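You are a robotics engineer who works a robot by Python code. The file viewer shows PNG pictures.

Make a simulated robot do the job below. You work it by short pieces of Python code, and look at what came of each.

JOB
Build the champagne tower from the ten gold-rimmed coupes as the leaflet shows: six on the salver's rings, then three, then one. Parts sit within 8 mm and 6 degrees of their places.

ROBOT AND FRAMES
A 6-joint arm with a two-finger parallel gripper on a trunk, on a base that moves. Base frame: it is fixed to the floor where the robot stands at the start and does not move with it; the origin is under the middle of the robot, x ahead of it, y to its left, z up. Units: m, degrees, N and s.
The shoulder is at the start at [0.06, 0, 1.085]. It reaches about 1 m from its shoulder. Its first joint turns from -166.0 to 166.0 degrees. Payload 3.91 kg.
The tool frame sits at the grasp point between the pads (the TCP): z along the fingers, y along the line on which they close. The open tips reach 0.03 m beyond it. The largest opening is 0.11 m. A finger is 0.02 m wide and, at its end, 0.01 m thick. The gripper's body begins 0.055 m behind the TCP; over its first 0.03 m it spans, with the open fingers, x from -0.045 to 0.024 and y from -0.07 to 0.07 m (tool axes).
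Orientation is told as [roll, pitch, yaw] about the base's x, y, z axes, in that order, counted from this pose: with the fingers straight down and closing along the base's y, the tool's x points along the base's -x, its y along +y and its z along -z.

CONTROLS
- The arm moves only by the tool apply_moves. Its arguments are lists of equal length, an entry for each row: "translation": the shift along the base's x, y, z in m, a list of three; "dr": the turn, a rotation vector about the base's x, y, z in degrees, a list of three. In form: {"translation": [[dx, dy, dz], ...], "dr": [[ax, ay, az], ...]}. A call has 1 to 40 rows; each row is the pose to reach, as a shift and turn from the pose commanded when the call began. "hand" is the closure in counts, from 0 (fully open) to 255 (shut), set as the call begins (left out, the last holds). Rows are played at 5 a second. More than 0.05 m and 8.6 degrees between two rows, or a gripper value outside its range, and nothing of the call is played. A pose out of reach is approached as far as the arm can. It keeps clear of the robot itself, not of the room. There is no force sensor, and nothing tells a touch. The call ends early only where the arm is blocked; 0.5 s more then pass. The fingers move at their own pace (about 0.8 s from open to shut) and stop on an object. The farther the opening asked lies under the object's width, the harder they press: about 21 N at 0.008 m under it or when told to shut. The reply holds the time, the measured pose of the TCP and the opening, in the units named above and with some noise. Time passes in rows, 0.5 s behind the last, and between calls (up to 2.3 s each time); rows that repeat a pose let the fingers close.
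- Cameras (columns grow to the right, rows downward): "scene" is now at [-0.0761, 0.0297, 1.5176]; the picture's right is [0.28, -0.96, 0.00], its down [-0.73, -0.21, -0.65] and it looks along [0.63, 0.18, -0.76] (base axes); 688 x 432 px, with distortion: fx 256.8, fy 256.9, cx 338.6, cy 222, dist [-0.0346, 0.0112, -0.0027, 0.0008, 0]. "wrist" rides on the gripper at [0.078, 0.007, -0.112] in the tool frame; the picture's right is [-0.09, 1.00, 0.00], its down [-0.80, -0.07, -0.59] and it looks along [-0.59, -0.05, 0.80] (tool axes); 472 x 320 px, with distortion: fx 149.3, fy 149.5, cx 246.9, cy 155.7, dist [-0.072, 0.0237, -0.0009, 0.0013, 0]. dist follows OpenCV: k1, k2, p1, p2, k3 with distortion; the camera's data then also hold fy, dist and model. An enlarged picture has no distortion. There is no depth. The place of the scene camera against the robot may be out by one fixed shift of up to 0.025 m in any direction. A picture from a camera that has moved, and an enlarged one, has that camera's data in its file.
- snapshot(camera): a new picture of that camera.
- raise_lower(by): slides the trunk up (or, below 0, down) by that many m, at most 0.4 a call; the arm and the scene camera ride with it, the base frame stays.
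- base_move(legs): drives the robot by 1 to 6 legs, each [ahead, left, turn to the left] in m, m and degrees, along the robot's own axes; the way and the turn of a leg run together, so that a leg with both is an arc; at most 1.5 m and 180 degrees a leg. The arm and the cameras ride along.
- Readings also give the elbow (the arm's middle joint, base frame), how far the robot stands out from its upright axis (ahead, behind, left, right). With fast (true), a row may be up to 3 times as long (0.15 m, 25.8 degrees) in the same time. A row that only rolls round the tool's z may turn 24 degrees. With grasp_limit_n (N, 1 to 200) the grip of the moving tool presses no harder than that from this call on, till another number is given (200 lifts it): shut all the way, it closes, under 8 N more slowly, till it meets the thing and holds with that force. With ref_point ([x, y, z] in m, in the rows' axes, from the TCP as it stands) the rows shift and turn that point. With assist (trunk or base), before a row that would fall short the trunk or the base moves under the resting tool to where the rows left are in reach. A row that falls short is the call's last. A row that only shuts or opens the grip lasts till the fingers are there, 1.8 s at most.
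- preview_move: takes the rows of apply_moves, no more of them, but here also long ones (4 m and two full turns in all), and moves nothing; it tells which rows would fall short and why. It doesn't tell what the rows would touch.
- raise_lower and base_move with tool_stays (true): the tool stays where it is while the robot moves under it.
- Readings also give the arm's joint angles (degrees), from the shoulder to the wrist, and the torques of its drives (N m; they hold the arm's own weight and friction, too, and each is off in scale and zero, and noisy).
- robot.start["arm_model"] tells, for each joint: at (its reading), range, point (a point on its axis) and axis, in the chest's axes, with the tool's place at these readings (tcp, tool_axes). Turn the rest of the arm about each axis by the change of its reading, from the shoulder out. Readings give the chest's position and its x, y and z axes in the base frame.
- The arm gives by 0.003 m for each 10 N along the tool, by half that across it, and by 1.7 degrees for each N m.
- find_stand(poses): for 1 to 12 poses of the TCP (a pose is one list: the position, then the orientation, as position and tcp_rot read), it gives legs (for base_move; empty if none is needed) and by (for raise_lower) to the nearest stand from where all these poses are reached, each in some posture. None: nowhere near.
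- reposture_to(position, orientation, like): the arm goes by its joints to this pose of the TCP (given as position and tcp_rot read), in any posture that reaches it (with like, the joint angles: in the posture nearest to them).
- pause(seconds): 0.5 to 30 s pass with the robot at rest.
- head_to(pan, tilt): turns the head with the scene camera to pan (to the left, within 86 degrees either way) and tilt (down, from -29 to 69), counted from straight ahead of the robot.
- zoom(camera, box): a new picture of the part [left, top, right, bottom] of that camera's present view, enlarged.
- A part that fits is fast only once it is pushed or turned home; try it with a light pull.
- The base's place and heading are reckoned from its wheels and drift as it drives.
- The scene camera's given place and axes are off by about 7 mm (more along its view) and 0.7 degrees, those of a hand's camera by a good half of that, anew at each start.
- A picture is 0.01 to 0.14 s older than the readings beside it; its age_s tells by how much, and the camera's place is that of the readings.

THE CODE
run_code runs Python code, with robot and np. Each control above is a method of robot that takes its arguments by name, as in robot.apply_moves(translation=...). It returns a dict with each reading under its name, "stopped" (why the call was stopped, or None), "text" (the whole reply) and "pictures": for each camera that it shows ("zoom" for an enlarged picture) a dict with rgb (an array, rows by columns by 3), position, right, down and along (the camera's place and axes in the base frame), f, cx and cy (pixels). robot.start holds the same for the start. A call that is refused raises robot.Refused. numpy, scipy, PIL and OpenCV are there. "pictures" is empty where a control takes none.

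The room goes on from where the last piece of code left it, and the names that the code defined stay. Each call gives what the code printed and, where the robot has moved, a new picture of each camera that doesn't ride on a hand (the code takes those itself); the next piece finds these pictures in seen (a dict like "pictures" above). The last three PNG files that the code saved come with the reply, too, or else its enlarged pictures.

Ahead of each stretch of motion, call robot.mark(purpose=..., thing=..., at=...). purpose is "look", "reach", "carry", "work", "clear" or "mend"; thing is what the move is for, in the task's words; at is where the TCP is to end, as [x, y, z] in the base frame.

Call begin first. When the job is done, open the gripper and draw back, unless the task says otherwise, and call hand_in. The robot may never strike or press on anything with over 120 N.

Request:
begin()

```text
The code runs in /workdir/runs/start0.
time_s: 0.0
position: [-0.0254, 0.4403, 1.1601]
tcp_rot: [-0.1, -0.1, 0.0]
width: 0.11
joint angles: [-109.2, 21.0, 0.0, 83.7, 0.0, 75.4, 109.2]
joint torques: [-0.5, -12.97, 0.65, -12.35, -1.11, -0.16, -0.07]
elbow: [0.0236, 0.102, 1.506]
trunk travel left (down, up): [-0.5, 0.04]
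robot x, y, heading: [0.0023, -0.0029, 0.2]
stands out: [0.28, 0.28, 0.511, 0.28]
chest position: [-0.0001, 0.0015, 1.0852]
chest axes: [[1.0, 0.0, 0.0009], [0.0, 1.0, -0.0013], [-0.0009, 0.0013, 1.0]]
head pan, tilt: [16.3, 49.4]
at 0 s; pictures: scene
```

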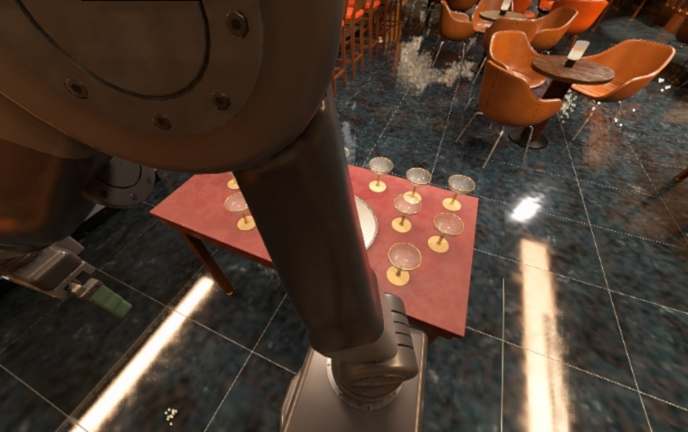

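```python
import json
s=robot.start
for k,v in s.items():
    if k not in('pictures',): print(k, v)
print({k:{a:b for a,b in v.items() if a!='rgb'} for k,v in s['pictures'].items()})
r=robot.snapshot(camera='wrist')
print(r['text'])
from PIL import Image
Image.fromarray(r['pictures']['wrist']['rgb']).resize((944,640)).save('w.png')
r=robot.zoom(camera='scene',box=[300,130,500,330])
print({k:{a:b for a,b in v.items() if a!='rgb'} for k,v in r['pictures'].items()})
Image.fromarray(r['pictures']['zoom']['rgb']).save('z.png')
```

```text
stopped None
text time_s: 0.0
position: [-0.0254, 0.4403, 1.1601]
tcp_rot: [-0.1, -0.1, 0.0]
width: 0.11
joint angles: [-109.2, 21.0, 0.0, 83.7, 0.0, 75.4, 109.2]
joint torques: [-0.5, -12.97, 0.65, -12.35, -1.11, -0.16, -0.07]
elbow: [0.0236, 0.102, 1.506]
trunk travel left (down, up): [-0.5, 0.04]
robot x, y, heading: [0.0023, -0.0029, 0.2]
stands out: [0.28, 0.28, 0.511, 0.28]
chest position: [-0.0001, 0.0015, 1.0852]
chest axes: [[1.0, 0.0, 0.0009], [0.0, 1.0, -0.0013], [-0.0009, 0.0013, 1.0]]
head pan, tilt: [16.3, 49.4]
time_s 0.0
position [-0.0254, 0.4403, 1.1601]
tcp_rot [-0.1, -0.1, 0.0]
width 0.11
joint angles [-109.2, 21.0, 0.0, 83.7, 0.0, 75.4, 109.2]
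joint torques [-0.5, -12.97, 0.65, -12.35, -1.11, -0.16, -0.07]
elbow [0.0236, 0.102, 1.506]
trunk travel left (down, up) [-0.5, 0.04]
robot x, y, heading [0.0023, -0.0029, 0.2]
stands out [0.28, 0.28, 0.511, 0.28]
chest position [-0.0001, 0.0015, 1.0852]
chest axes [[1.0, 0.0, 0.0009], [0.0, 1.0, -0.0013], [-0.0009, 0.0013, 1.0]]
head pan, tilt [16.3, 49.4]
arm_model {'at': [-109.18, 20.96, 0.0, 83.65, -0.01, 75.37, 109.18], 'range': [[-164.0, 164.0], [-84.0, 118.0], [0.0, 0.0], [2.0, 152.0], [-164.0, 164.0], [-115.0, 115.0], [-172.0, 172.0]], 'point': [[0.0608, -0.0012, -0.1799], [0.0609, -0.0014, 0.0001], [0.0459, 0.042, 0.1206], [0.0261, 0.0992, 0.4197], [-0.0064, 0.1927, 0.3424], [-0.0228, 0.4379, 0.2809], [-0.0229, 0.438, 0.2109]], 'axis': [[-0.0009, 0.0013, -1.0], [-0.9445, -0.3285, 0.0004], [0.0, 0.0, 0.0], [-0.9445, -0.3285, 0.0004], [-0.3181, 0.9143, -0.2508], [-0.9445, -0.3286, 0.0002], [-0.0008, 0.0016, -1.0]], 'slides': [False, False, False, False, False, False, False], 'tcp': [-0.023, 0.4382, 0.0759], 'tool_axes': [[-1.0, -0.0001, 0.0008], [-0.0001, 1.0, 0.0016], [-0.0008, 0.0016, -1.0]]}
{'scene': {'position': array([-0.0761,  0.0297,  1.5176]), 'right': array([ 0.2803, -0.9599,  0.0015]), 'down': array([-0.728 , -0.2135, -0.6515]), 'along': array([ 0.6257,  0.1815, -0.7587]), 'f': 256.8, 'cx': 338.6, 'cy': 222.0, 'fy': 256.9, 'dist': array([-0.0346,  0.0112, -0.0027,  0.0008,  0.    ]), 'model': 'radial', 'age_s': 0.04}, 'wrist': {'position': array([-0.1039,  0.4481,  1.2703]), 'right': array([ 0.0862,  0.9962, -0.001 ]), 'down': array([ 0.8003, -0.0686,  0.5958]), 'along': array([ 0.5935, -0.0521, -0.8031]), 'f': 149.3, 'cx': 246.9, 'cy': 155.7, 'fy': 149.5, 'dist': array([-0.072 ,  0.0237, -0.0009,  0.0013,  0.    ]), 'model': 'radial', 'age_s': 0.023}}
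taken
{'zoom': {'position': array([-0.0761,  0.0297,  1.5176]), 'right': array([ 0.2803, -0.9599,  0.0015]), 'down': array([-0.728 , -0.2135, -0.6515]), 'along': array([ 0.6257,  0.1815, -0.7587]), 'f': 547.9, 'cx': 210.3, 'cy': 197.7, 'age_s': 0.04}}
at 0 s; pictures: w.png, z.png
```

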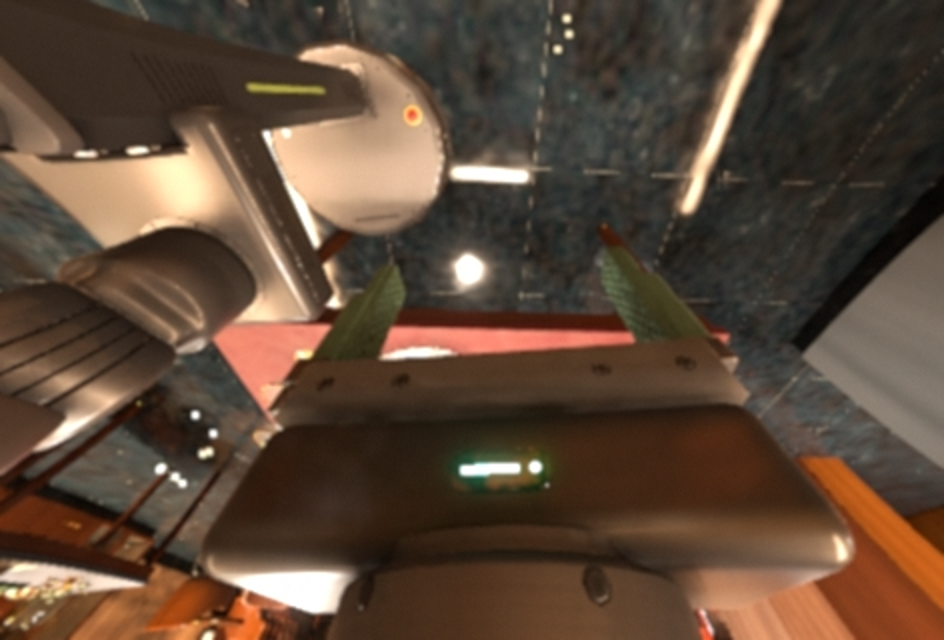

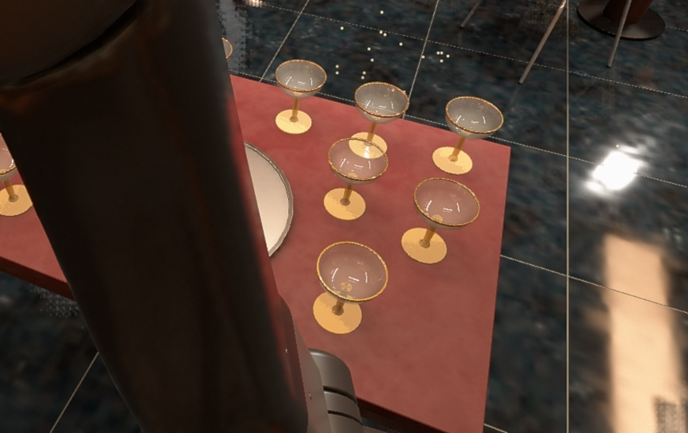

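```python
import cv2, numpy as np
from PIL import Image, ImageDraw
from scipy.spatial.transform import Rotation as Rot
from scipy.optimize import least_squares
np.set_printoptions(precision=4,suppress=True,linewidth=160)
def K(p): return np.array([[p['f'],0,p['cx']],[0,p.get('fy',p['f']),p['cy']],[0,0,1.]])
def Rm(p): 
    M=np.array([p['right'],p['down'],p['along']],float)
    u,_,vt=np.linalg.svd(M); return u@vt
def dist(p): return np.array(p['dist'],float) if 'dist' in p and p['dist'] is not None else np.zeros(5)
def ray(p,uv):
    uv=np.array(uv,float).reshape(-1,1,2)
    n=cv2.undistortPointsIter(uv,K(p),dist(p),None,None,(3,50,1e-9)).reshape(-1,2)
    d=np.c_[n,np.ones(len(n))]@Rm(p)
    d/=np.linalg.norm(d,axis=1)[:,None]
    return d
def onz(p,uv,z):
    d=ray(p,uv); o=np.array(p['position'])
    return o+d*((z-o[2])/d[:,2])[:,None]
def proj(p,X):
    X=np.array(X,float).reshape(-1,3)
    c=(X-np.array(p['position']))@Rm(p).T
    uv,_=cv2.projectPoints(c,np.zeros(3),np.zeros(3),K(p),dist(p))
    return uv.reshape(-1,2)
def zoom(cam,box,name=None):
    p=robot.zoom(camera=cam,box=[int(b) for b in box])['pictures']['zoom']
    if name: Image.fromarray(p['rgb']).save(name)
    return p
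S0=robot.start['pictures']['scene']; W0=robot.snapshot(camera='wrist')['pictures']['wrist']
for z in (0.7,0.75,0.8):
    print(z); print(onz(S0,[(150,211),(463,335),(479,197),(398,276),(438,244),(401,225),(452,204),(412,197),(378,186),(246,223),(235,184)],z))
print(onz(S0,[(230,294)],0))
Z1=zoom('scene',[350,225,465,297],'z1.png')
Z2=zoom('scene',[130,140,300,310],'z2.png')
```

```text
0.7
[[ 0.4227  1.0433  0.7   ]
 [ 0.2647 -0.2708  0.7   ]
 [ 0.9257 -0.3549  0.7   ]
 [ 0.4138 -0.0492  0.7   ]
 [ 0.5982 -0.1814  0.7   ]
 [ 0.6553 -0.0286  0.7   ]
 [ 0.8431 -0.2338  0.7   ]
 [ 0.8378 -0.0557  0.7   ]
 [ 0.8683  0.1083  0.7   ]
 [ 0.4829  0.5968  0.7   ]
 [ 0.6887  0.7736  0.7   ]]
0.75
[[ 0.3922  0.9813  0.75  ]
 [ 0.2439 -0.2524  0.75  ]
 [ 0.8645 -0.3314  0.75  ]
 [ 0.3839 -0.0444  0.75  ]
 [ 0.557  -0.1685  0.75  ]
 [ 0.6106 -0.025   0.75  ]
 [ 0.7868 -0.2177  0.75  ]
 [ 0.782  -0.0505  0.75  ]
 [ 0.8106  0.1035  0.75  ]
 [ 0.4487  0.5622  0.75  ]
 [ 0.6419  0.7281  0.75  ]]
0.8
[[ 0.3617  0.9193  0.8   ]
 [ 0.223  -0.234   0.8   ]
 [ 0.8032 -0.3079  0.8   ]
 [ 0.3539 -0.0396  0.8   ]
 [ 0.5157 -0.1556  0.8   ]
 [ 0.5658 -0.0215  0.8   ]
 [ 0.7306 -0.2016  0.8   ]
 [ 0.7261 -0.0453  0.8   ]
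 [ 0.7528  0.0987  0.8   ]
 [ 0.4145  0.5275  0.8   ]
 [ 0.5952  0.6826  0.8   ]]
[[0.4046 0.8836 0.    ]]
at 0 s; pictures: z1.png, z2.png
```

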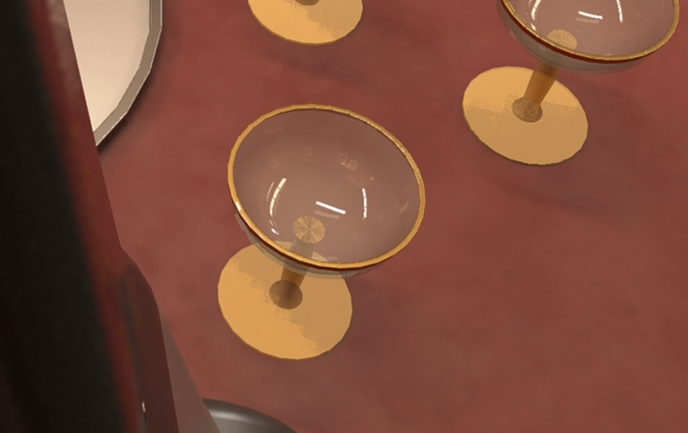

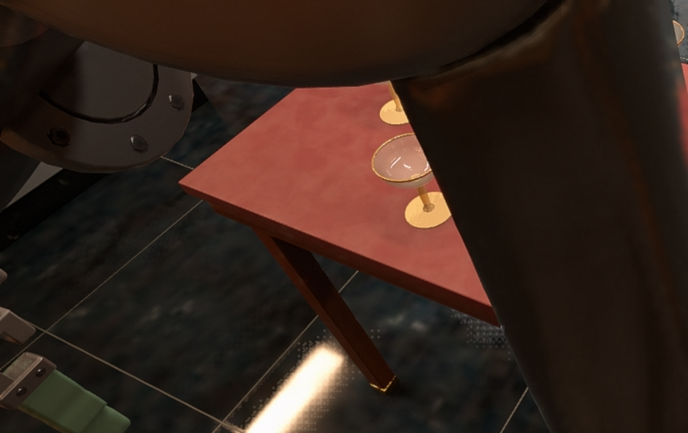

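```python
AM=robot.start['arm_model']
CH0=np.array(robot.start['chest position']); CA0=np.array(robot.start['chest axes']).T
def fk(q,ch=None,ca=None,pts=False):
    ch=CH0 if ch is None else np.array(ch); ca=CA0 if ca is None else ca
    T=np.eye(4); P=[]
    for i in range(7):
        p=np.array(AM['point'][i]); a=np.array(AM['axis'][i])
        P.append(ch+ca@(T[:3,:3]@p+T[:3,3]))
        if np.linalg.norm(a)<.5: continue
        R=Rot.from_rotvec(a/np.linalg.norm(a)*np.radians(q[i]-AM['at'][i])).as_matrix()
        Ti=np.eye(4); Ti[:3,:3]=R; Ti[:3,3]=p-R@p; T=T@Ti
    pos=ch+ca@(T[:3,:3]@np.array(AM['tcp'])+T[:3,3]); R=ca@T[:3,:3]@np.array(AM['tool_axes']).T
    return (pos,R,np.array(P)) if pts else (pos,R)
R0=np.diag([-1.,1,-1])
def Rof(rpy): return Rot.from_euler('xyz',rpy,degrees=True).as_matrix()@R0
def rpyof(R): return Rot.from_matrix(R@R0.T).as_euler('xyz',degrees=True)
LO=np.array([r[0] for r in AM['range']]); HI=np.array([r[1] for r in AM['range']]); IX=[0,1,3,4,5,6]
def ik(pos,R,q0,ch=None):
    q=np.array(q0,float)
    def f(x):
        q[IX]=x; p,Rr=fk(q,ch)
        return np.r_[p-pos,0.2*Rot.from_matrix(Rr@R.T).as_rotvec()]
    s=least_squares(f,np.clip(q[IX],LO[IX]+.1,HI[IX]-.1),bounds=(LO[IX],HI[IX]),x_scale=50)
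    q[IX]=s.x; return q.copy(),np.linalg.norm(s.fun)
Q0=np.array(robot.start['joint angles'])
print(fk(Q0,pts=True))
print('wall',onz(W0,[(400,175),(471,85)],0))
def occl(q,p=S0,name='o.png'):
    _,_,P=fk(q,pts=True); im=p['rgb'].copy()
    ch=[P[1],P[3],P[4],P[5],P[6],fk(q)[0]]
    ov=im.copy()
    for a,b in zip(ch[:-1],ch[1:]):
        for t in np.linspace(0,1,20):
            X=a+(b-a)*t; d=(X-p['position'])@p['along']
            if d>0.08:
                c=(X-p['position'])@Rm(p).T; uv=(p['cx']+p['f']*c[0]/d,p['cy']+p['f']*c[1]/d)
                cv2.circle(ov,(int(uv[0]),int(uv[1])),int(0.06*p['f']/d),(0,200,255),-1)
    return cv2.addWeighted(im,.6,ov,.4,0)
ims=[]
for pos in [(-0.025,0.44,1.16),(0.0,0.65,1.05),(0.05,0.72,1.05),(0.12,0.72,1.02)]:
    q,e=ik(np.array(pos),Rof([0,0,0]),Q0); print(pos,q,e); ims.append(occl(q))
Image.fromarray(np.vstack([np.hstack(ims[:2]),np.hstack(ims[2:])])).save('o.png')
# rough size of the coupe
rim=[(231,172),(250,125),(310,105),(380,127),(422,195),(400,250),(335,268),(265,240)]
foot=[(219,292),(240,340),(298,359),(340,340),(352,310),(235,255)]
for zt in (0.75,0.78,0.8):
    def f(x):
        a=onz(Z1,foot,zt+0.003); b=onz(Z1,rim,zt+x[4])
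        return np.r_[np.linalg.norm(a[:,:2]-x[:2],axis=1)-x[2],np.linalg.norm(b[:,:2]-x[:2],axis=1)-x[3]]
    s=least_squares(f,[.37,-.04,.035,.045,.12]); print(zt,s.x,np.abs(s.fun).max())
```

```text
(array([-0.0232,  0.4394,  1.1599]), array([[-1.    , -0.0001,  0.0006],
       [-0.0001,  1.    , -0.0017],
       [-0.0006, -0.0017, -1.    ]]), array([[ 0.0609,  0.0001,  0.9054],
       [ 0.0608,  0.0001,  1.0854],
       [ 0.0456,  0.0437,  1.2058],
       [ 0.0255,  0.1015,  1.5047],
       [-0.0069,  0.1948,  1.4271],
       [-0.0233,  0.4398,  1.3649],
       [-0.0233,  0.4397,  1.2949]]))
wall [[ 1.2951  2.2263  0.    ]
 [ 0.2919  2.2031 -0.    ]]
(-0.025, 0.44, 1.16) [-109.3898   21.061     0.       83.6015    0.0014   75.3318  109.3926] 2.1668649210751895e-10
(0.0, 0.65, 1.05) [-101.0711   52.5076    0.       50.8244    0.0015   76.6623  101.074 ] 1.2228083094968538e-11
(0.05, 0.72, 1.05) [-96.0502  62.9919   0.      30.221    0.0019  86.7815  96.0529] 1.3151347506869533e-08
(0.12, 0.72, 1.02) [-90.4732  64.6418   0.      31.7262   0.0018  83.6263  90.476 ] 2.086536825072326e-08
0.75 [ 0.3849 -0.0432  0.0372  0.0483  0.1214] 0.0008551388425770967
0.78 [ 0.3668 -0.0404  0.0357  0.0464  0.1168] 0.0008215864686483138
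0.8 [ 0.3547 -0.0385  0.0347  0.0452  0.1137] 0.0007992186842377055
at 0 s; pictures: o.png
```

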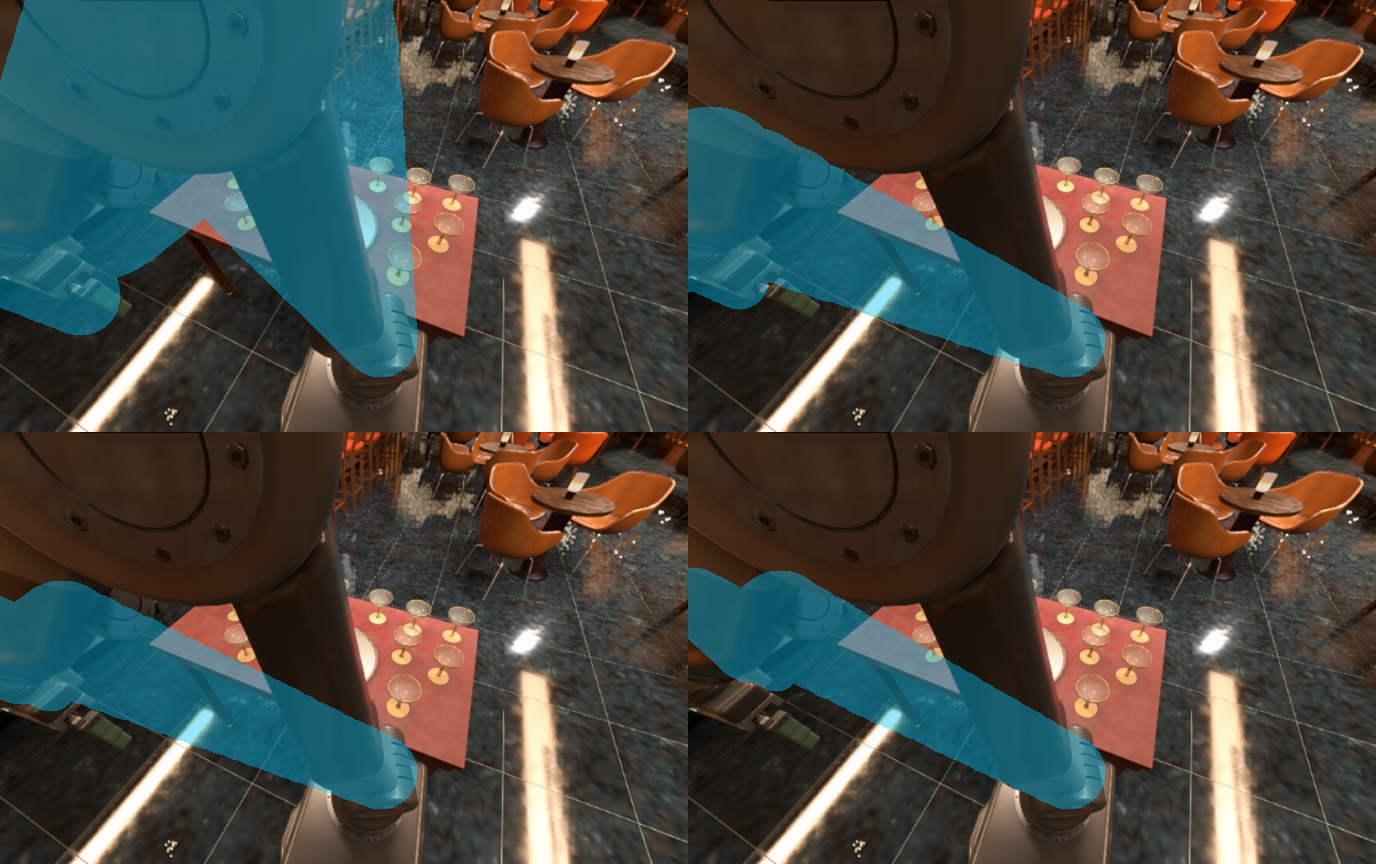

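```python
CMD={'p':np.array(robot.start['position']),'R':Rof(robot.start['tcp_rot'])}
LAST={'r':robot.start}
def brief(r):
    print('t',r['time_s'],'pos',r['position'],'rot',r['tcp_rot'],'w',r['width'],'q',r['joint angles'],'stop',r['stopped'])
def rows_of(P,Rs):
    return [ (np.array(p)-CMD['p']).round(5).tolist() for p in P],[np.degrees(Rot.from_matrix(R@CMD['R'].T).as_rotvec()).round(4).tolist() for R in Rs]
def play(P,Rs,**kw):
    t,d=rows_of(P,Rs)
    r=robot.apply_moves(translation=t,dr=d,**kw)
    LAST['r']=r
    if r['stopped'] is None:
        CMD['p']=np.array(P[-1],float); CMD['R']=np.array(Rs[-1])
    else: print(r['text'])
    brief(r); return r
def slerp(Ra,Rb,s): return Rot.from_rotvec(Rot.from_matrix(Rb@Ra.T).as_rotvec()*s).as_matrix()@Ra
def line(p,R=None,v=0.04,w=7.5,nmin=2):
    p=np.array(p,float); R=CMD['R'] if R is None else R
    ang=np.degrees(Rot.from_matrix(R@CMD['R'].T).magnitude()); L=np.linalg.norm(p-CMD['p'])
    n=max(nmin,int(np.ceil(max(L/v,ang/w)*1.5)))
    s=np.arange(1,n+1)/n; s=3*s**2-2*s**3
    return [CMD['p']+(p-CMD['p'])*k for k in s],[slerp(CMD['R'],R,k) for k in s]
robot.mark(purpose='look',thing='salver, leaflet and coupes (arm out of the head camera\'s view)',at=[0.0,0.68,1.05])
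r=play(*line([0.0,0.68,1.05],Rof([0,0,0])))
print(r['text']); print(r['pictures'].keys())
```

```text
t 3.2 pos [0.0006, 0.6794, 1.0486] rot [0.0, 0.0, 0.0] w 0.11 q [-100.4, 56.1, 0.0, 43.6, 0.0, 80.1, 100.4] stop None
time_s: 3.2
position: [0.0006, 0.6794, 1.0486]
tcp_rot: [0.0, 0.0, 0.0]
width: 0.11
joint angles: [-100.4, 56.1, 0.0, 43.6, 0.0, 80.1, 100.4]
joint torques: [-1.08, -24.3, 0.29, -13.5, -1.09, -0.06, 0.02]
elbow: [0.0012, 0.3238, 1.3647]
joints allow a turn about the tool's z of: [70.0, -270.0]
trunk travel left (down, up): [-0.5, 0.04]
robot x, y, heading: [0.0023, -0.0029, 0.2]
stands out: [0.28, 0.28, 0.749, 0.28]
chest position: [-0.0003, 0.003, 1.0846]
chest axes: [[1.0, 0.0, 0.0009], [0.0, 1.0, -0.0024], [-0.0009, 0.0024, 1.0]]
head pan, tilt: [16.3, 49.4]
dict_keys([])
at 3 s; pictures: scene
```

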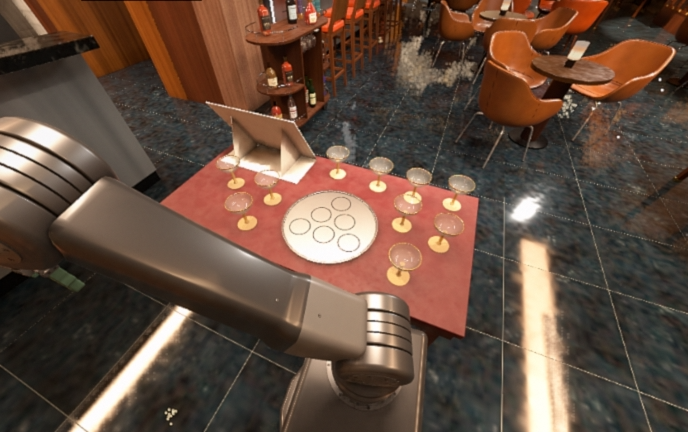

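```python
S1=seen['scene']
print({a:b for a,b in S1.items() if a!='rgb'})
ZA=zoom('scene',[190,90,340,200],'z1.png')
ZS=zoom('scene',[265,182,395,272],'z2.png')
ZT=zoom('scene',[190,100,490,300],'z3.png')
```

```text
{'position': array([-0.0761,  0.0315,  1.5176]), 'right': array([ 0.2803, -0.9599,  0.0026]), 'down': array([-0.728 , -0.2143, -0.6512]), 'along': array([ 0.6257,  0.1806, -0.7589]), 'f': 256.8, 'cx': 338.6, 'cy': 222.0, 'fy': 256.9, 'dist': array([-0.0346,  0.0112, -0.0027,  0.0008,  0.    ]), 'model': 'radial', 'age_s': 0.049}
at 3 s; pictures: z1.png, z2.png, z3.png
```

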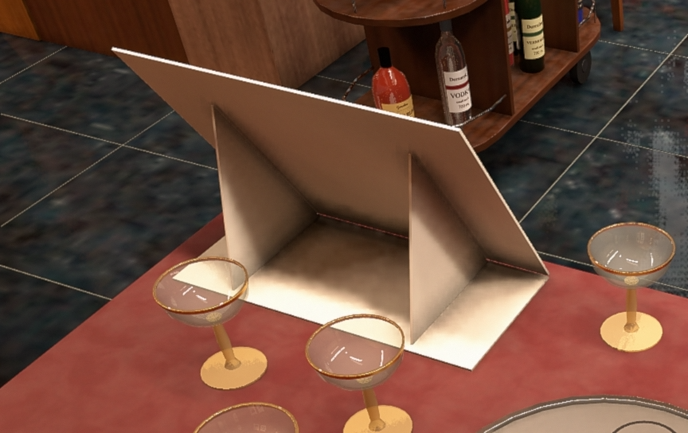

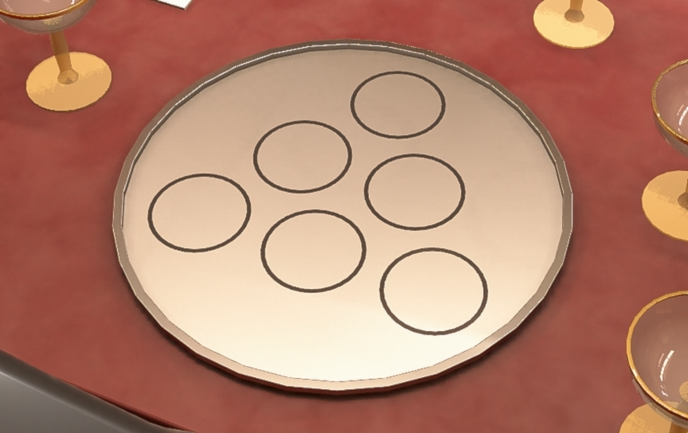

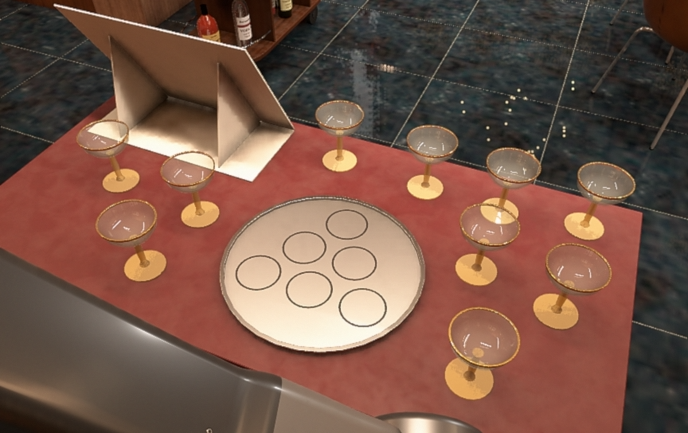

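```python
W1=robot.snapshot(camera='wrist')['pictures']['wrist']
Image.fromarray(W1['rgb']).resize((944,640),Image.LANCZOS).save('w.png')
WZ=zoom('wrist',[280,110,400,190],'z1.png')
ZC=zoom('scene',[400,280,515,352],'z2.png')
```

```text
at 3 s; pictures: w.png, z1.png, z2.png
```

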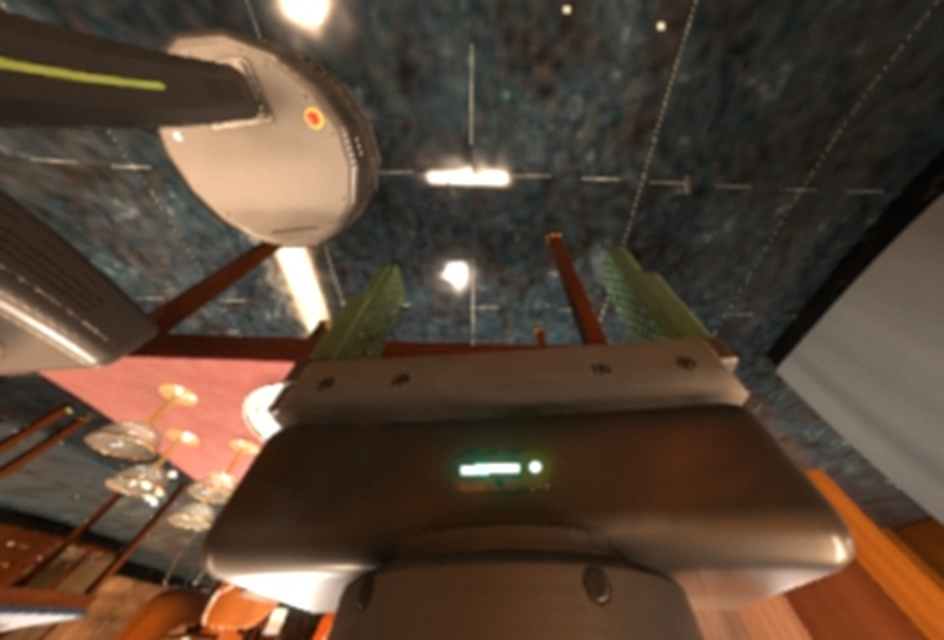

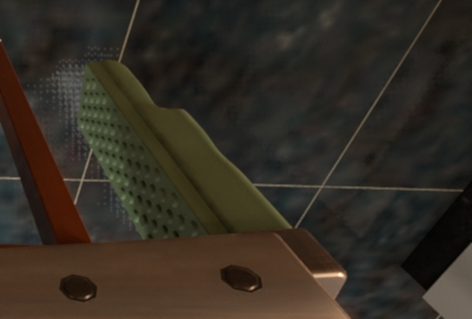

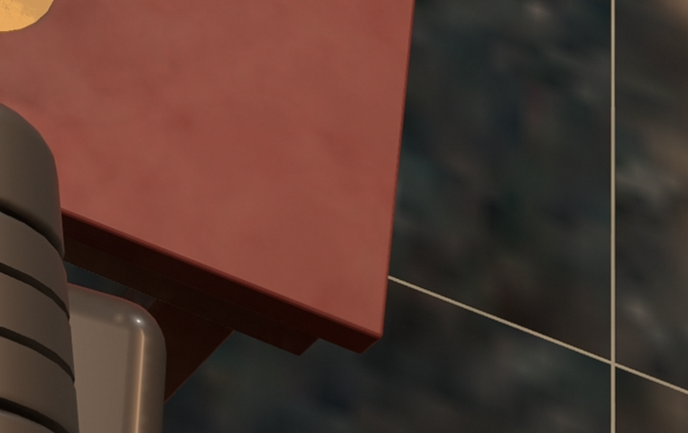

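```python
WZ=zoom('wrist',[35,178,135,270])
Image.fromarray(WZ['rgb']).resize((944,640),Image.LANCZOS).save('z1.png')
print({a:b for a,b in WZ.items() if a!='rgb'})
ZR=zoom('scene',[365,150,485,295],'z2.png')
```

```text
{'position': array([-0.0775,  0.6852,  1.1608]), 'right': array([0.0866, 0.9963, 0.    ]), 'down': array([ 0.8019, -0.0697,  0.5934]), 'along': array([ 0.5911, -0.0515, -0.8049]), 'f': 485.7, 'cx': 787.9, 'cy': -75.8, 'age_s': 0.032}
at 3 s; pictures: z1.png, z2.png
```

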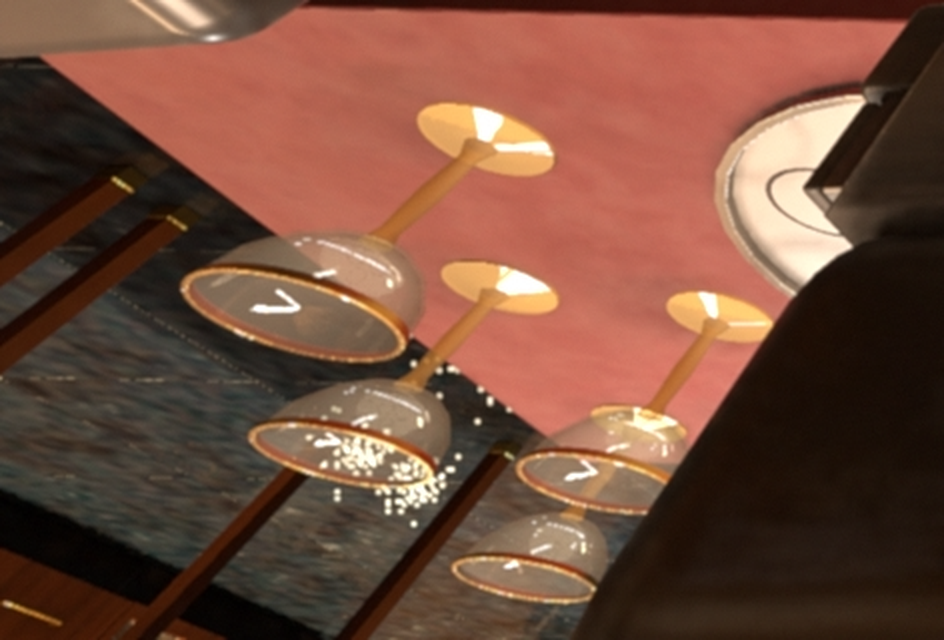

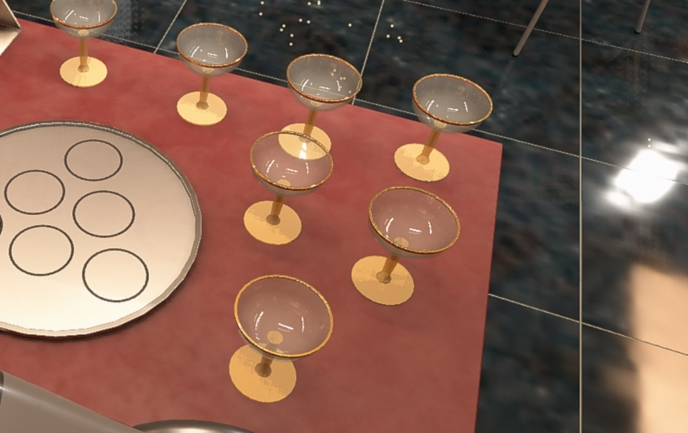

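```python
def tri(obs):
    A=np.zeros((3,3)); b=np.zeros(3); L=[]
    for p,uv in obs:
        d=ray(p,[uv])[0]; o=np.array(p['position']); M=np.eye(3)-np.outer(d,d); A+=M; b+=M@o; L.append((M,o))
    X=np.linalg.solve(A,b); return X,[round(float(np.linalg.norm(M@(X-o))),4) for M,o in L]
for a,b in [((486,139),(262,374)),((499,287),(382,280)),((721,316),(272,223)),((294,315),(283,316)),((343,453),(414,220))]:
    print(tri([(WZ,(a[0]/2,a[1]/2)),(ZR,b)]))
for zt in (0.76,0.78):
    B=onz(ZA,[(471,370),(548,275),(172,278)],zt); print('stand base',B)
    # top right corner lies in the vertical plane through the right edge
    n=np.cross(B[1]-B[0],[0,0,1]); n/=np.linalg.norm(n)
    d=ray(ZA,[(460,127)])[0]; o=ZA['position']; X=o+d*((B[0]-o)@n)/(d@n); print('top right',X, 'top left',onz(ZA,[(112,49)],X[2]))
    print('rings',onz(ZS,[(398,104),(302,156),(415,192),(199,212),(313,251),(433,291)],zt+.004))
    print('feet',onz(ZT,[(121,181),(200,214),(145,265),(339,160),(425,187),(500,211),(584,225),(476,269),(556,311),(469,378)],zt))
```

```text
(array([ 0.3688, -0.0405,  0.7778]), [0.0012, 0.0012])
(array([ 0.5339, -0.1617,  0.7778]), [0.0001, 0.0001])
(array([ 0.5865, -0.0239,  0.7777]), [0.0004, 0.0004])
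(array([ 0.3692, -0.0408,  0.891 ]), [0.0004, 0.0004])
(array([ 0.5344, -0.1631,  0.8889]), [0.0, 0.0])
stand base [[0.711  0.4547 0.76  ]
 [0.9076 0.4307 0.76  ]
 [0.7672 0.8828 0.76  ]]
top right [0.7562 0.4492 1.0315] top left [[0.8043 0.8722 1.0315]]
rings [[0.6434 0.2285 0.764 ]
 [0.5629 0.2882 0.764 ]
 [0.5515 0.1881 0.764 ]
 [0.4828 0.3473 0.764 ]
 [0.4711 0.2479 0.764 ]
 [0.4604 0.1489 0.764 ]]
feet [[ 0.6358  0.7164  0.76  ]
 [ 0.5927  0.5151  0.76  ]
 [ 0.444   0.5524  0.76  ]
 [ 0.8308  0.2997  0.76  ]
 [ 0.797   0.1042  0.76  ]
 [ 0.7688 -0.0519  0.76  ]
 [ 0.7754 -0.2122  0.76  ]
 [ 0.6041 -0.0252  0.76  ]
 [ 0.549  -0.1673  0.76  ]
 [ 0.3801 -0.0427  0.76  ]]
stand base [[0.6902 0.4435 0.78  ]
 [0.8816 0.4202 0.78  ]
 [0.745  0.8603 0.78  ]]
top right [0.7343 0.4381 1.0444] top left [[0.781  0.85   1.0444]]
rings [[0.6243 0.2233 0.784 ]
 [0.546  0.2814 0.784 ]
 [0.5348 0.1839 0.784 ]
 [0.4679 0.3389 0.784 ]
 [0.4566 0.2422 0.784 ]
 [0.4462 0.1458 0.784 ]]
feet [[ 0.6171  0.6983  0.78  ]
 [ 0.5751  0.5023  0.78  ]
 [ 0.4303  0.5386  0.78  ]
 [ 0.8069  0.2926  0.78  ]
 [ 0.774   0.1023  0.78  ]
 [ 0.7465 -0.0497  0.78  ]
 [ 0.7529 -0.2058  0.78  ]
 [ 0.5862 -0.0237  0.78  ]
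 [ 0.5325 -0.162   0.78  ]
 [ 0.368  -0.0407  0.78  ]]
at 3 s; pictures: none, as the robot has not moved
```

```python
print('plate front', onz(ZC,[(150,310),(70,288)],0.905), onz(ZC,[(150,310)],0.87))
print('table edge', onz(ZC,[(383,337),(62,208)],0.778), onz(Z2,[(178,183)],0.778))
print('legs on floor', onz(W1,[(277,118),(269.5,165),(162,162)],0))
G0=dict(A=(0.617,0.698),B=(0.575,0.502),C=(0.43,0.539),D=(0.807,0.293),E=(0.774,0.102),F=(0.7465,-0.05),G=(0.753,-0.206),H=(0.586,-0.024),I=(0.5325,-0.162),J=(0.368,-0.041))
for sh in [(0.06,0.2),(0.08,0.2),(0.08,0.22)]:
    print(sh,{k:round(float(np.hypot(v[0]-0.06-sh[0],v[1]-sh[1])),3) for k,v in G0.items()})
print(robot.find_stand(poses=[[x,y,1.0,0,0,0] for x,y in G0.values()]+[[0.446,0.146,0.9,0,0,50],[0.51,0.23,1.18,0,0,0]])['text'])
WB=zoom('wrist',[0,20,200,200]); Image.fromarray(WB['rgb']).resize((944,640),Image.LANCZOS).save('z1.png')
Image.fromarray(W0['rgb'][0:215,0:240]).resize((960,860),Image.LANCZOS).save('z2.png')
```

```text
plate front [[ 0.161  -0.1092  0.905 ]
 [ 0.1606 -0.0779  0.905 ]] [[ 0.1745 -0.1172  0.87  ]]
table edge [[ 0.2286 -0.2451  0.778 ]
 [ 0.2477 -0.0928  0.778 ]] [[0.3688 0.9453 0.778 ]]
legs on floor [[ 0.4149  0.8896  0.    ]
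 [ 0.9115  0.8291  0.    ]
 [ 0.78   -0.2609  0.    ]]
(0.06, 0.2) {'A': 0.704, 'B': 0.546, 'C': 0.459, 'D': 0.693, 'E': 0.661, 'F': 0.675, 'G': 0.752, 'H': 0.517, 'I': 0.549, 'J': 0.346}
(0.08, 0.2) {'A': 0.69, 'B': 0.53, 'C': 0.446, 'D': 0.673, 'E': 0.642, 'F': 0.656, 'G': 0.735, 'H': 0.499, 'I': 0.534, 'J': 0.332}
(0.08, 0.22) {'A': 0.675, 'B': 0.518, 'C': 0.431, 'D': 0.671, 'E': 0.645, 'F': 0.664, 'G': 0.746, 'H': 0.508, 'I': 0.548, 'J': 0.347}
legs: [[0.15, 0.15, 0.0]]
by: 0.0
at 3 s; pictures: scene, z1.png, z2.png
```

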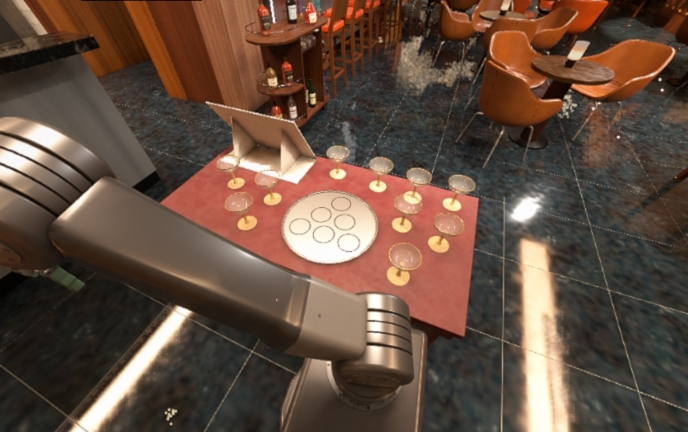

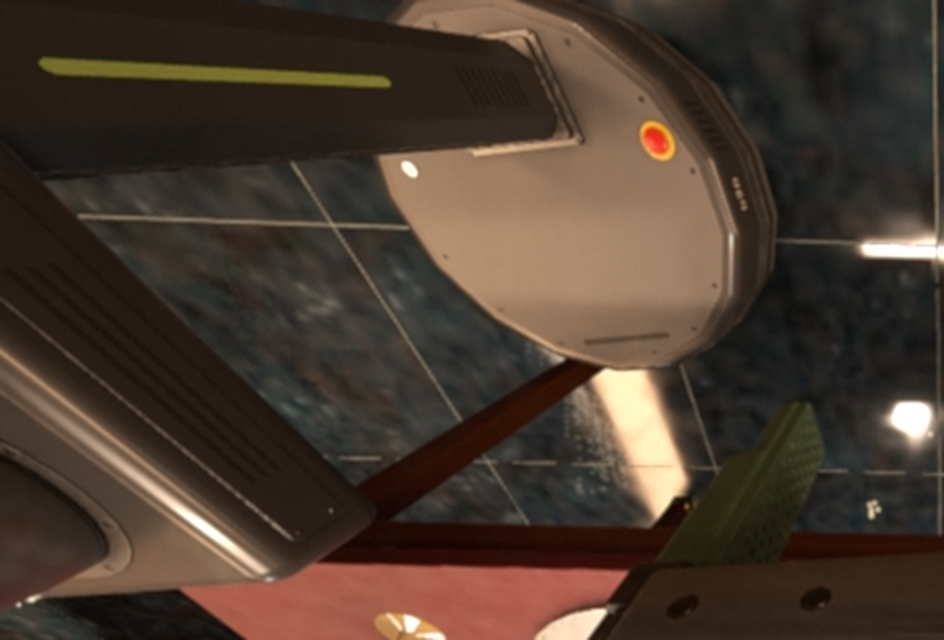

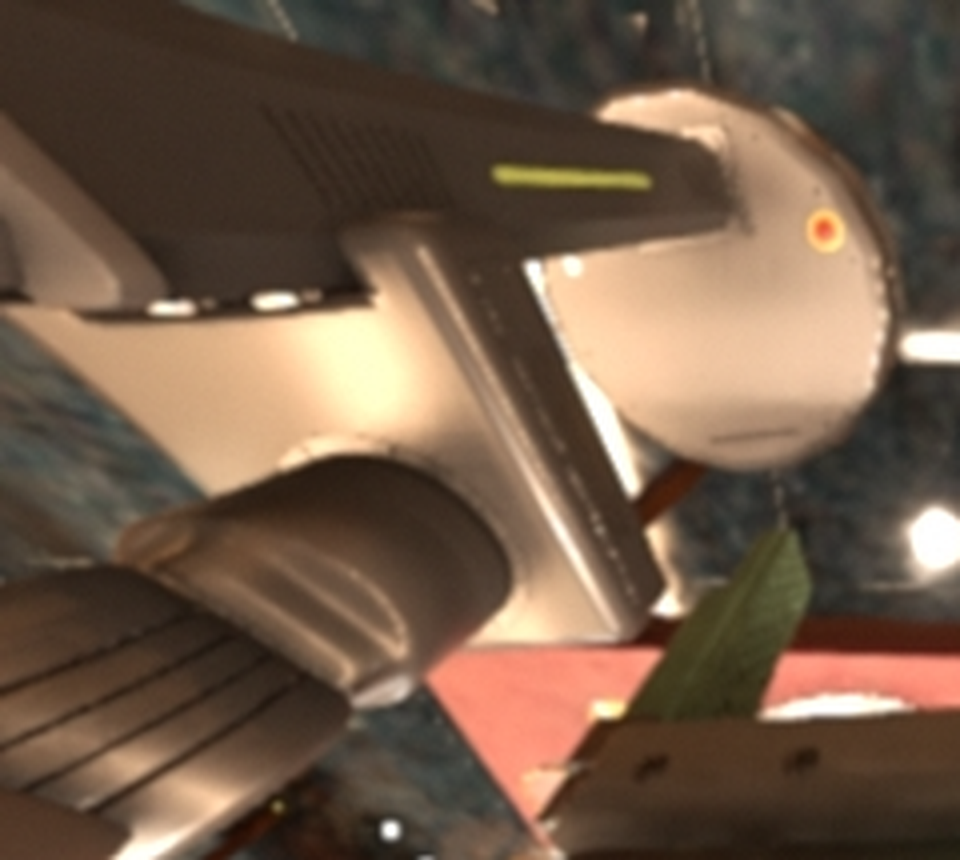

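```python
robot.mark(purpose='reach',thing='stand in front of the salver, with all coupes in reach',at=[0.075,0.88,1.05])
r=robot.base_move(legs=[[0.075,0.20,0.0]]); LAST['r']=r
print(r['text'])
```

```text
time_s: 5.2
position: [0.0795, 0.8791, 1.049]
tcp_rot: [0.0, 0.0, -0.2]
width: 0.11
joint angles: [-100.5, 56.2, 0.0, 43.6, 0.0, 80.1, 100.4]
joint torques: [-0.94, -24.71, 0.37, -12.93, -1.16, -0.1, -0.08]
elbow: [0.0756, 0.5241, 1.364]
trunk travel left (down, up): [-0.5, 0.04]
robot x, y, heading: [0.0764, 0.2034, -0.3]
stands out: [0.28, 0.28, 0.75, 0.28]
chest position: [0.075, 0.2021, 1.0845]
chest axes: [[1.0, -0.0045, 0.0009], [0.0045, 1.0, -0.0026], [-0.0008, 0.0026, 1.0]]
head pan, tilt: [16.3, 49.4]
at 5 s; pictures: scene
```

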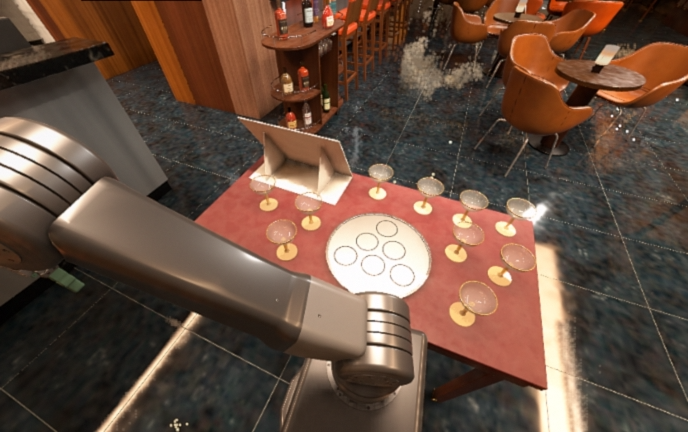

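```python
from scipy.ndimage import map_coordinates, gaussian_filter, gaussian_filter1d
S2=seen['scene']
def sync(r):
    global CH0,CA0
    CH0=np.array(r['chest position']); CA0=np.array(r['chest axes']); 
    CMD['p']=np.array(r['position']); CMD['R']=Rof(r['tcp_rot'])
r=LAST['r']
for ca in (np.array(r['chest axes']),np.array(r['chest axes']).T):
    print(fk(r['joint angles'],r['chest position'],ca)[0], r['position'])
def circ(c,r,th): return np.c_[c[0]+r*np.cos(th),c[1]+r*np.sin(th),np.full(len(th),c[2])]
def score_img(rgb,kind):
    a=rgb.astype(float); R,G,B=a[...,0],a[...,1],a[...,2]
    if kind in('gold','foot'): return (G-B)/(R+G+B+30)*300+0.15*(R-B)
    if kind=='dark': return -(R+G+B)/3
def edgepts(p,c,r,kind,span=0.006,n=120,sig=0.7):
    th=np.linspace(0,2*np.pi,n,endpoint=False); S=gaussian_filter(score_img(p['rgb'],kind),sig)
    uv=proj(p,circ(c,r,th)); t=np.roll(uv,-1,0)-np.roll(uv,1,0); nn=np.c_[t[:,1],-t[:,0]]; nn/=np.linalg.norm(nn,axis=1)[:,None]
    nn*=np.sign(np.sum(nn*(uv-uv.mean(0)),1))[:,None]
    d=(np.array(c)-p['position'])@p['along']; sp=max(3,span*p['f']/d); ds=np.arange(-sp,sp+.01,0.25)
    out=[];H,W=S.shape
    for k in range(n):
        q=uv[k]+ds[:,None]*nn[k]
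        if q[:,0].min()<1 or q[:,1].min()<1 or q[:,0].max()>W-2 or q[:,1].max()>H-2: continue
        v=map_coordinates(S,[q[:,1],q[:,0]],order=1)
        if kind=='foot': g=-np.gradient(gaussian_filter1d(v,2)); i=np.argmax(g); st=g[i]*8
        else:
            w=max(2,0.0006*p['f']/d/0.25); g=gaussian_filter1d(v,w)-gaussian_filter1d(v,w*4); i=np.argmax(g); st=g[i]
        if 1<i<len(ds)-2 and st>3: out.append(q[i])
    return np.array(out)
def fitc(p,c,r,kind,fixr=False,spans=(0.012,0.005,0.003)):
    c=np.array(c,float)
    for sp in spans:
        E=edgepts(p,c,r,kind,sp); X=onz(p,E,c[2])[:,:2]
        best=None; rng=np.random.default_rng(0)
        for _ in range(300):
            a=X[rng.choice(len(X),3,replace=False)]
            try: s=np.linalg.solve(np.c_[2*a,np.ones(3)],(a**2).sum(1))
            except: continue
            rr=np.sqrt(max(1e-9,s[2]+s[0]**2+s[1]**2))
            if abs(rr-r)>0.004: continue
            m=np.abs(np.linalg.norm(X-s[:2],axis=1)-rr)<0.0008
            if best is None or m.sum()>best[0].sum(): best=(m,s[:2],rr)
        m=best[0]
        s=least_squares(lambda x:np.linalg.norm(X[m]-x[:2],axis=1)-(r if fixr else x[2]),[*best[1],best[2]],loss='soft_l1',f_scale=0.0004)
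        c[:2]=s.x[:2]
        if not fixr: r=s.x[2]
    return c,r,E[m],float(np.std(s.fun))
def draw(p,items,sc=1):
    im=cv2.resize(p['rgb'],None,fx=sc,fy=sc,interpolation=cv2.INTER_CUBIC)
    for it,col in items:
        for u in it: cv2.circle(im,(int(round((u[0]+.5)*sc-.5)),int(round((u[1]+.5)*sc-.5))),1,col,-1)
    return im
def zoomat(cam,full,X,w):
    H,W=full['rgb'].shape[:2]; u=proj(full,X)[0]; h=w*H/W
    l=np.clip(u[0]-w/2,0,W-w); t=np.clip(u[1]-h/2,0,H-h)
    return zoom(cam,[l,t,l+w,t+h])
ZT_=0.776; HG=0.115
SC={}; tiles=[]
for k,v in G0.items():
    p=zoomat('scene',S2,[*v,0.84],115)
    cf,rf,Ef,ef=fitc(p,[*v,ZT_+.002],0.0358,'foot'); cr,rr,Er,er=fitc(p,[*cf[:2],ZT_+HG-.001],0.0455,'gold')
    SC[k]=dict(p=p,foot=cf,rim=cr,Ef=Ef,Er=Er); print(k,cf,round(rf,4),len(Ef),round(ef,5),'|',cr,round(rr,4),len(Er),round(er,5))
    tiles.append(draw(p,[(Ef,(0,0,255)),(Er,(0,255,0))])[30:400,170:520])
Image.fromarray(np.vstack([np.hstack(tiles[:5]),np.hstack(tiles[5:])])).save('z1.png')
RG0=[(0.4462,0.1458),(0.4566,0.2422),(0.4679,0.3389),(0.5348,0.1839),(0.546,0.2814),(0.6243,0.2233)]
PS=zoomat('scene',S2,[0.51,0.235,0.78],135); SR=[]
for v in RG0:
    c,rr,E,e=fitc(PS,[*v,0.781],0.039,'dark'); SR.append((c,E)); print(c,round(rr,4),len(E),round(e,5))
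Image.fromarray(draw(PS,[(E,(0,255,0)) for c,E in SR],2)).save('z2.png')
```

```text
[0.0736 0.8774 1.0524] [0.0795, 0.8791, 1.049]
[0.0798 0.8773 1.0489] [0.0795, 0.8791, 1.049]
A [0.6216 0.7008 0.778 ] 0.0371 113 0.00026 | [0.6222 0.7013 0.89  ] 0.0467 119 0.00039
B [0.5776 0.5029 0.778 ] 0.037 117 0.00021 | [0.5781 0.5031 0.89  ] 0.0466 119 0.0003
C [0.4312 0.5387 0.778 ] 0.0368 111 0.00024 | [0.4323 0.5395 0.89  ] 0.0467 115 0.00038
D [0.8096 0.2909 0.778 ] 0.0375 115 0.00035 | [0.8103 0.2911 0.89  ] 0.0469 119 0.00027
E [0.777  0.1015 0.778 ] 0.0375 118 0.00035 | [0.778  0.1014 0.89  ] 0.0469 115 0.00038
F [ 0.7487 -0.0497  0.778 ] 0.0372 110 0.00032 | [ 0.7498 -0.0501  0.89  ] 0.0471 118 0.00033
G [ 0.7518 -0.2076  0.778 ] 0.0371 101 0.00024 | [ 0.753  -0.2074  0.89  ] 0.0464 115 0.00031
H [ 0.5869 -0.0251  0.778 ] 0.0371 120 0.00025 | [ 0.5884 -0.025   0.89  ] 0.0473 93 0.0004
I [ 0.5331 -0.1631  0.778 ] 0.0368 97 0.00029 | [ 0.5344 -0.164   0.89  ] 0.0468 107 0.00041
J [ 0.3688 -0.0414  0.778 ] 0.0366 106 0.00026 | [ 0.3706 -0.0426  0.89  ] 0.0465 118 0.00029
[0.4488 0.1453 0.781 ] 0.0383 120 5e-05
[0.4597 0.2424 0.781 ] 0.0383 120 8e-05
[0.4705 0.3394 0.781 ] 0.0383 120 8e-05
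[0.5381 0.1844 0.781 ] 0.0383 120 0.0001
[0.5489 0.2814 0.781 ] 0.0383 120 6e-05
[0.6272 0.2234 0.781 ] 0.0383 120 9e-05
at 5 s; pictures: z1.png, z2.png
```

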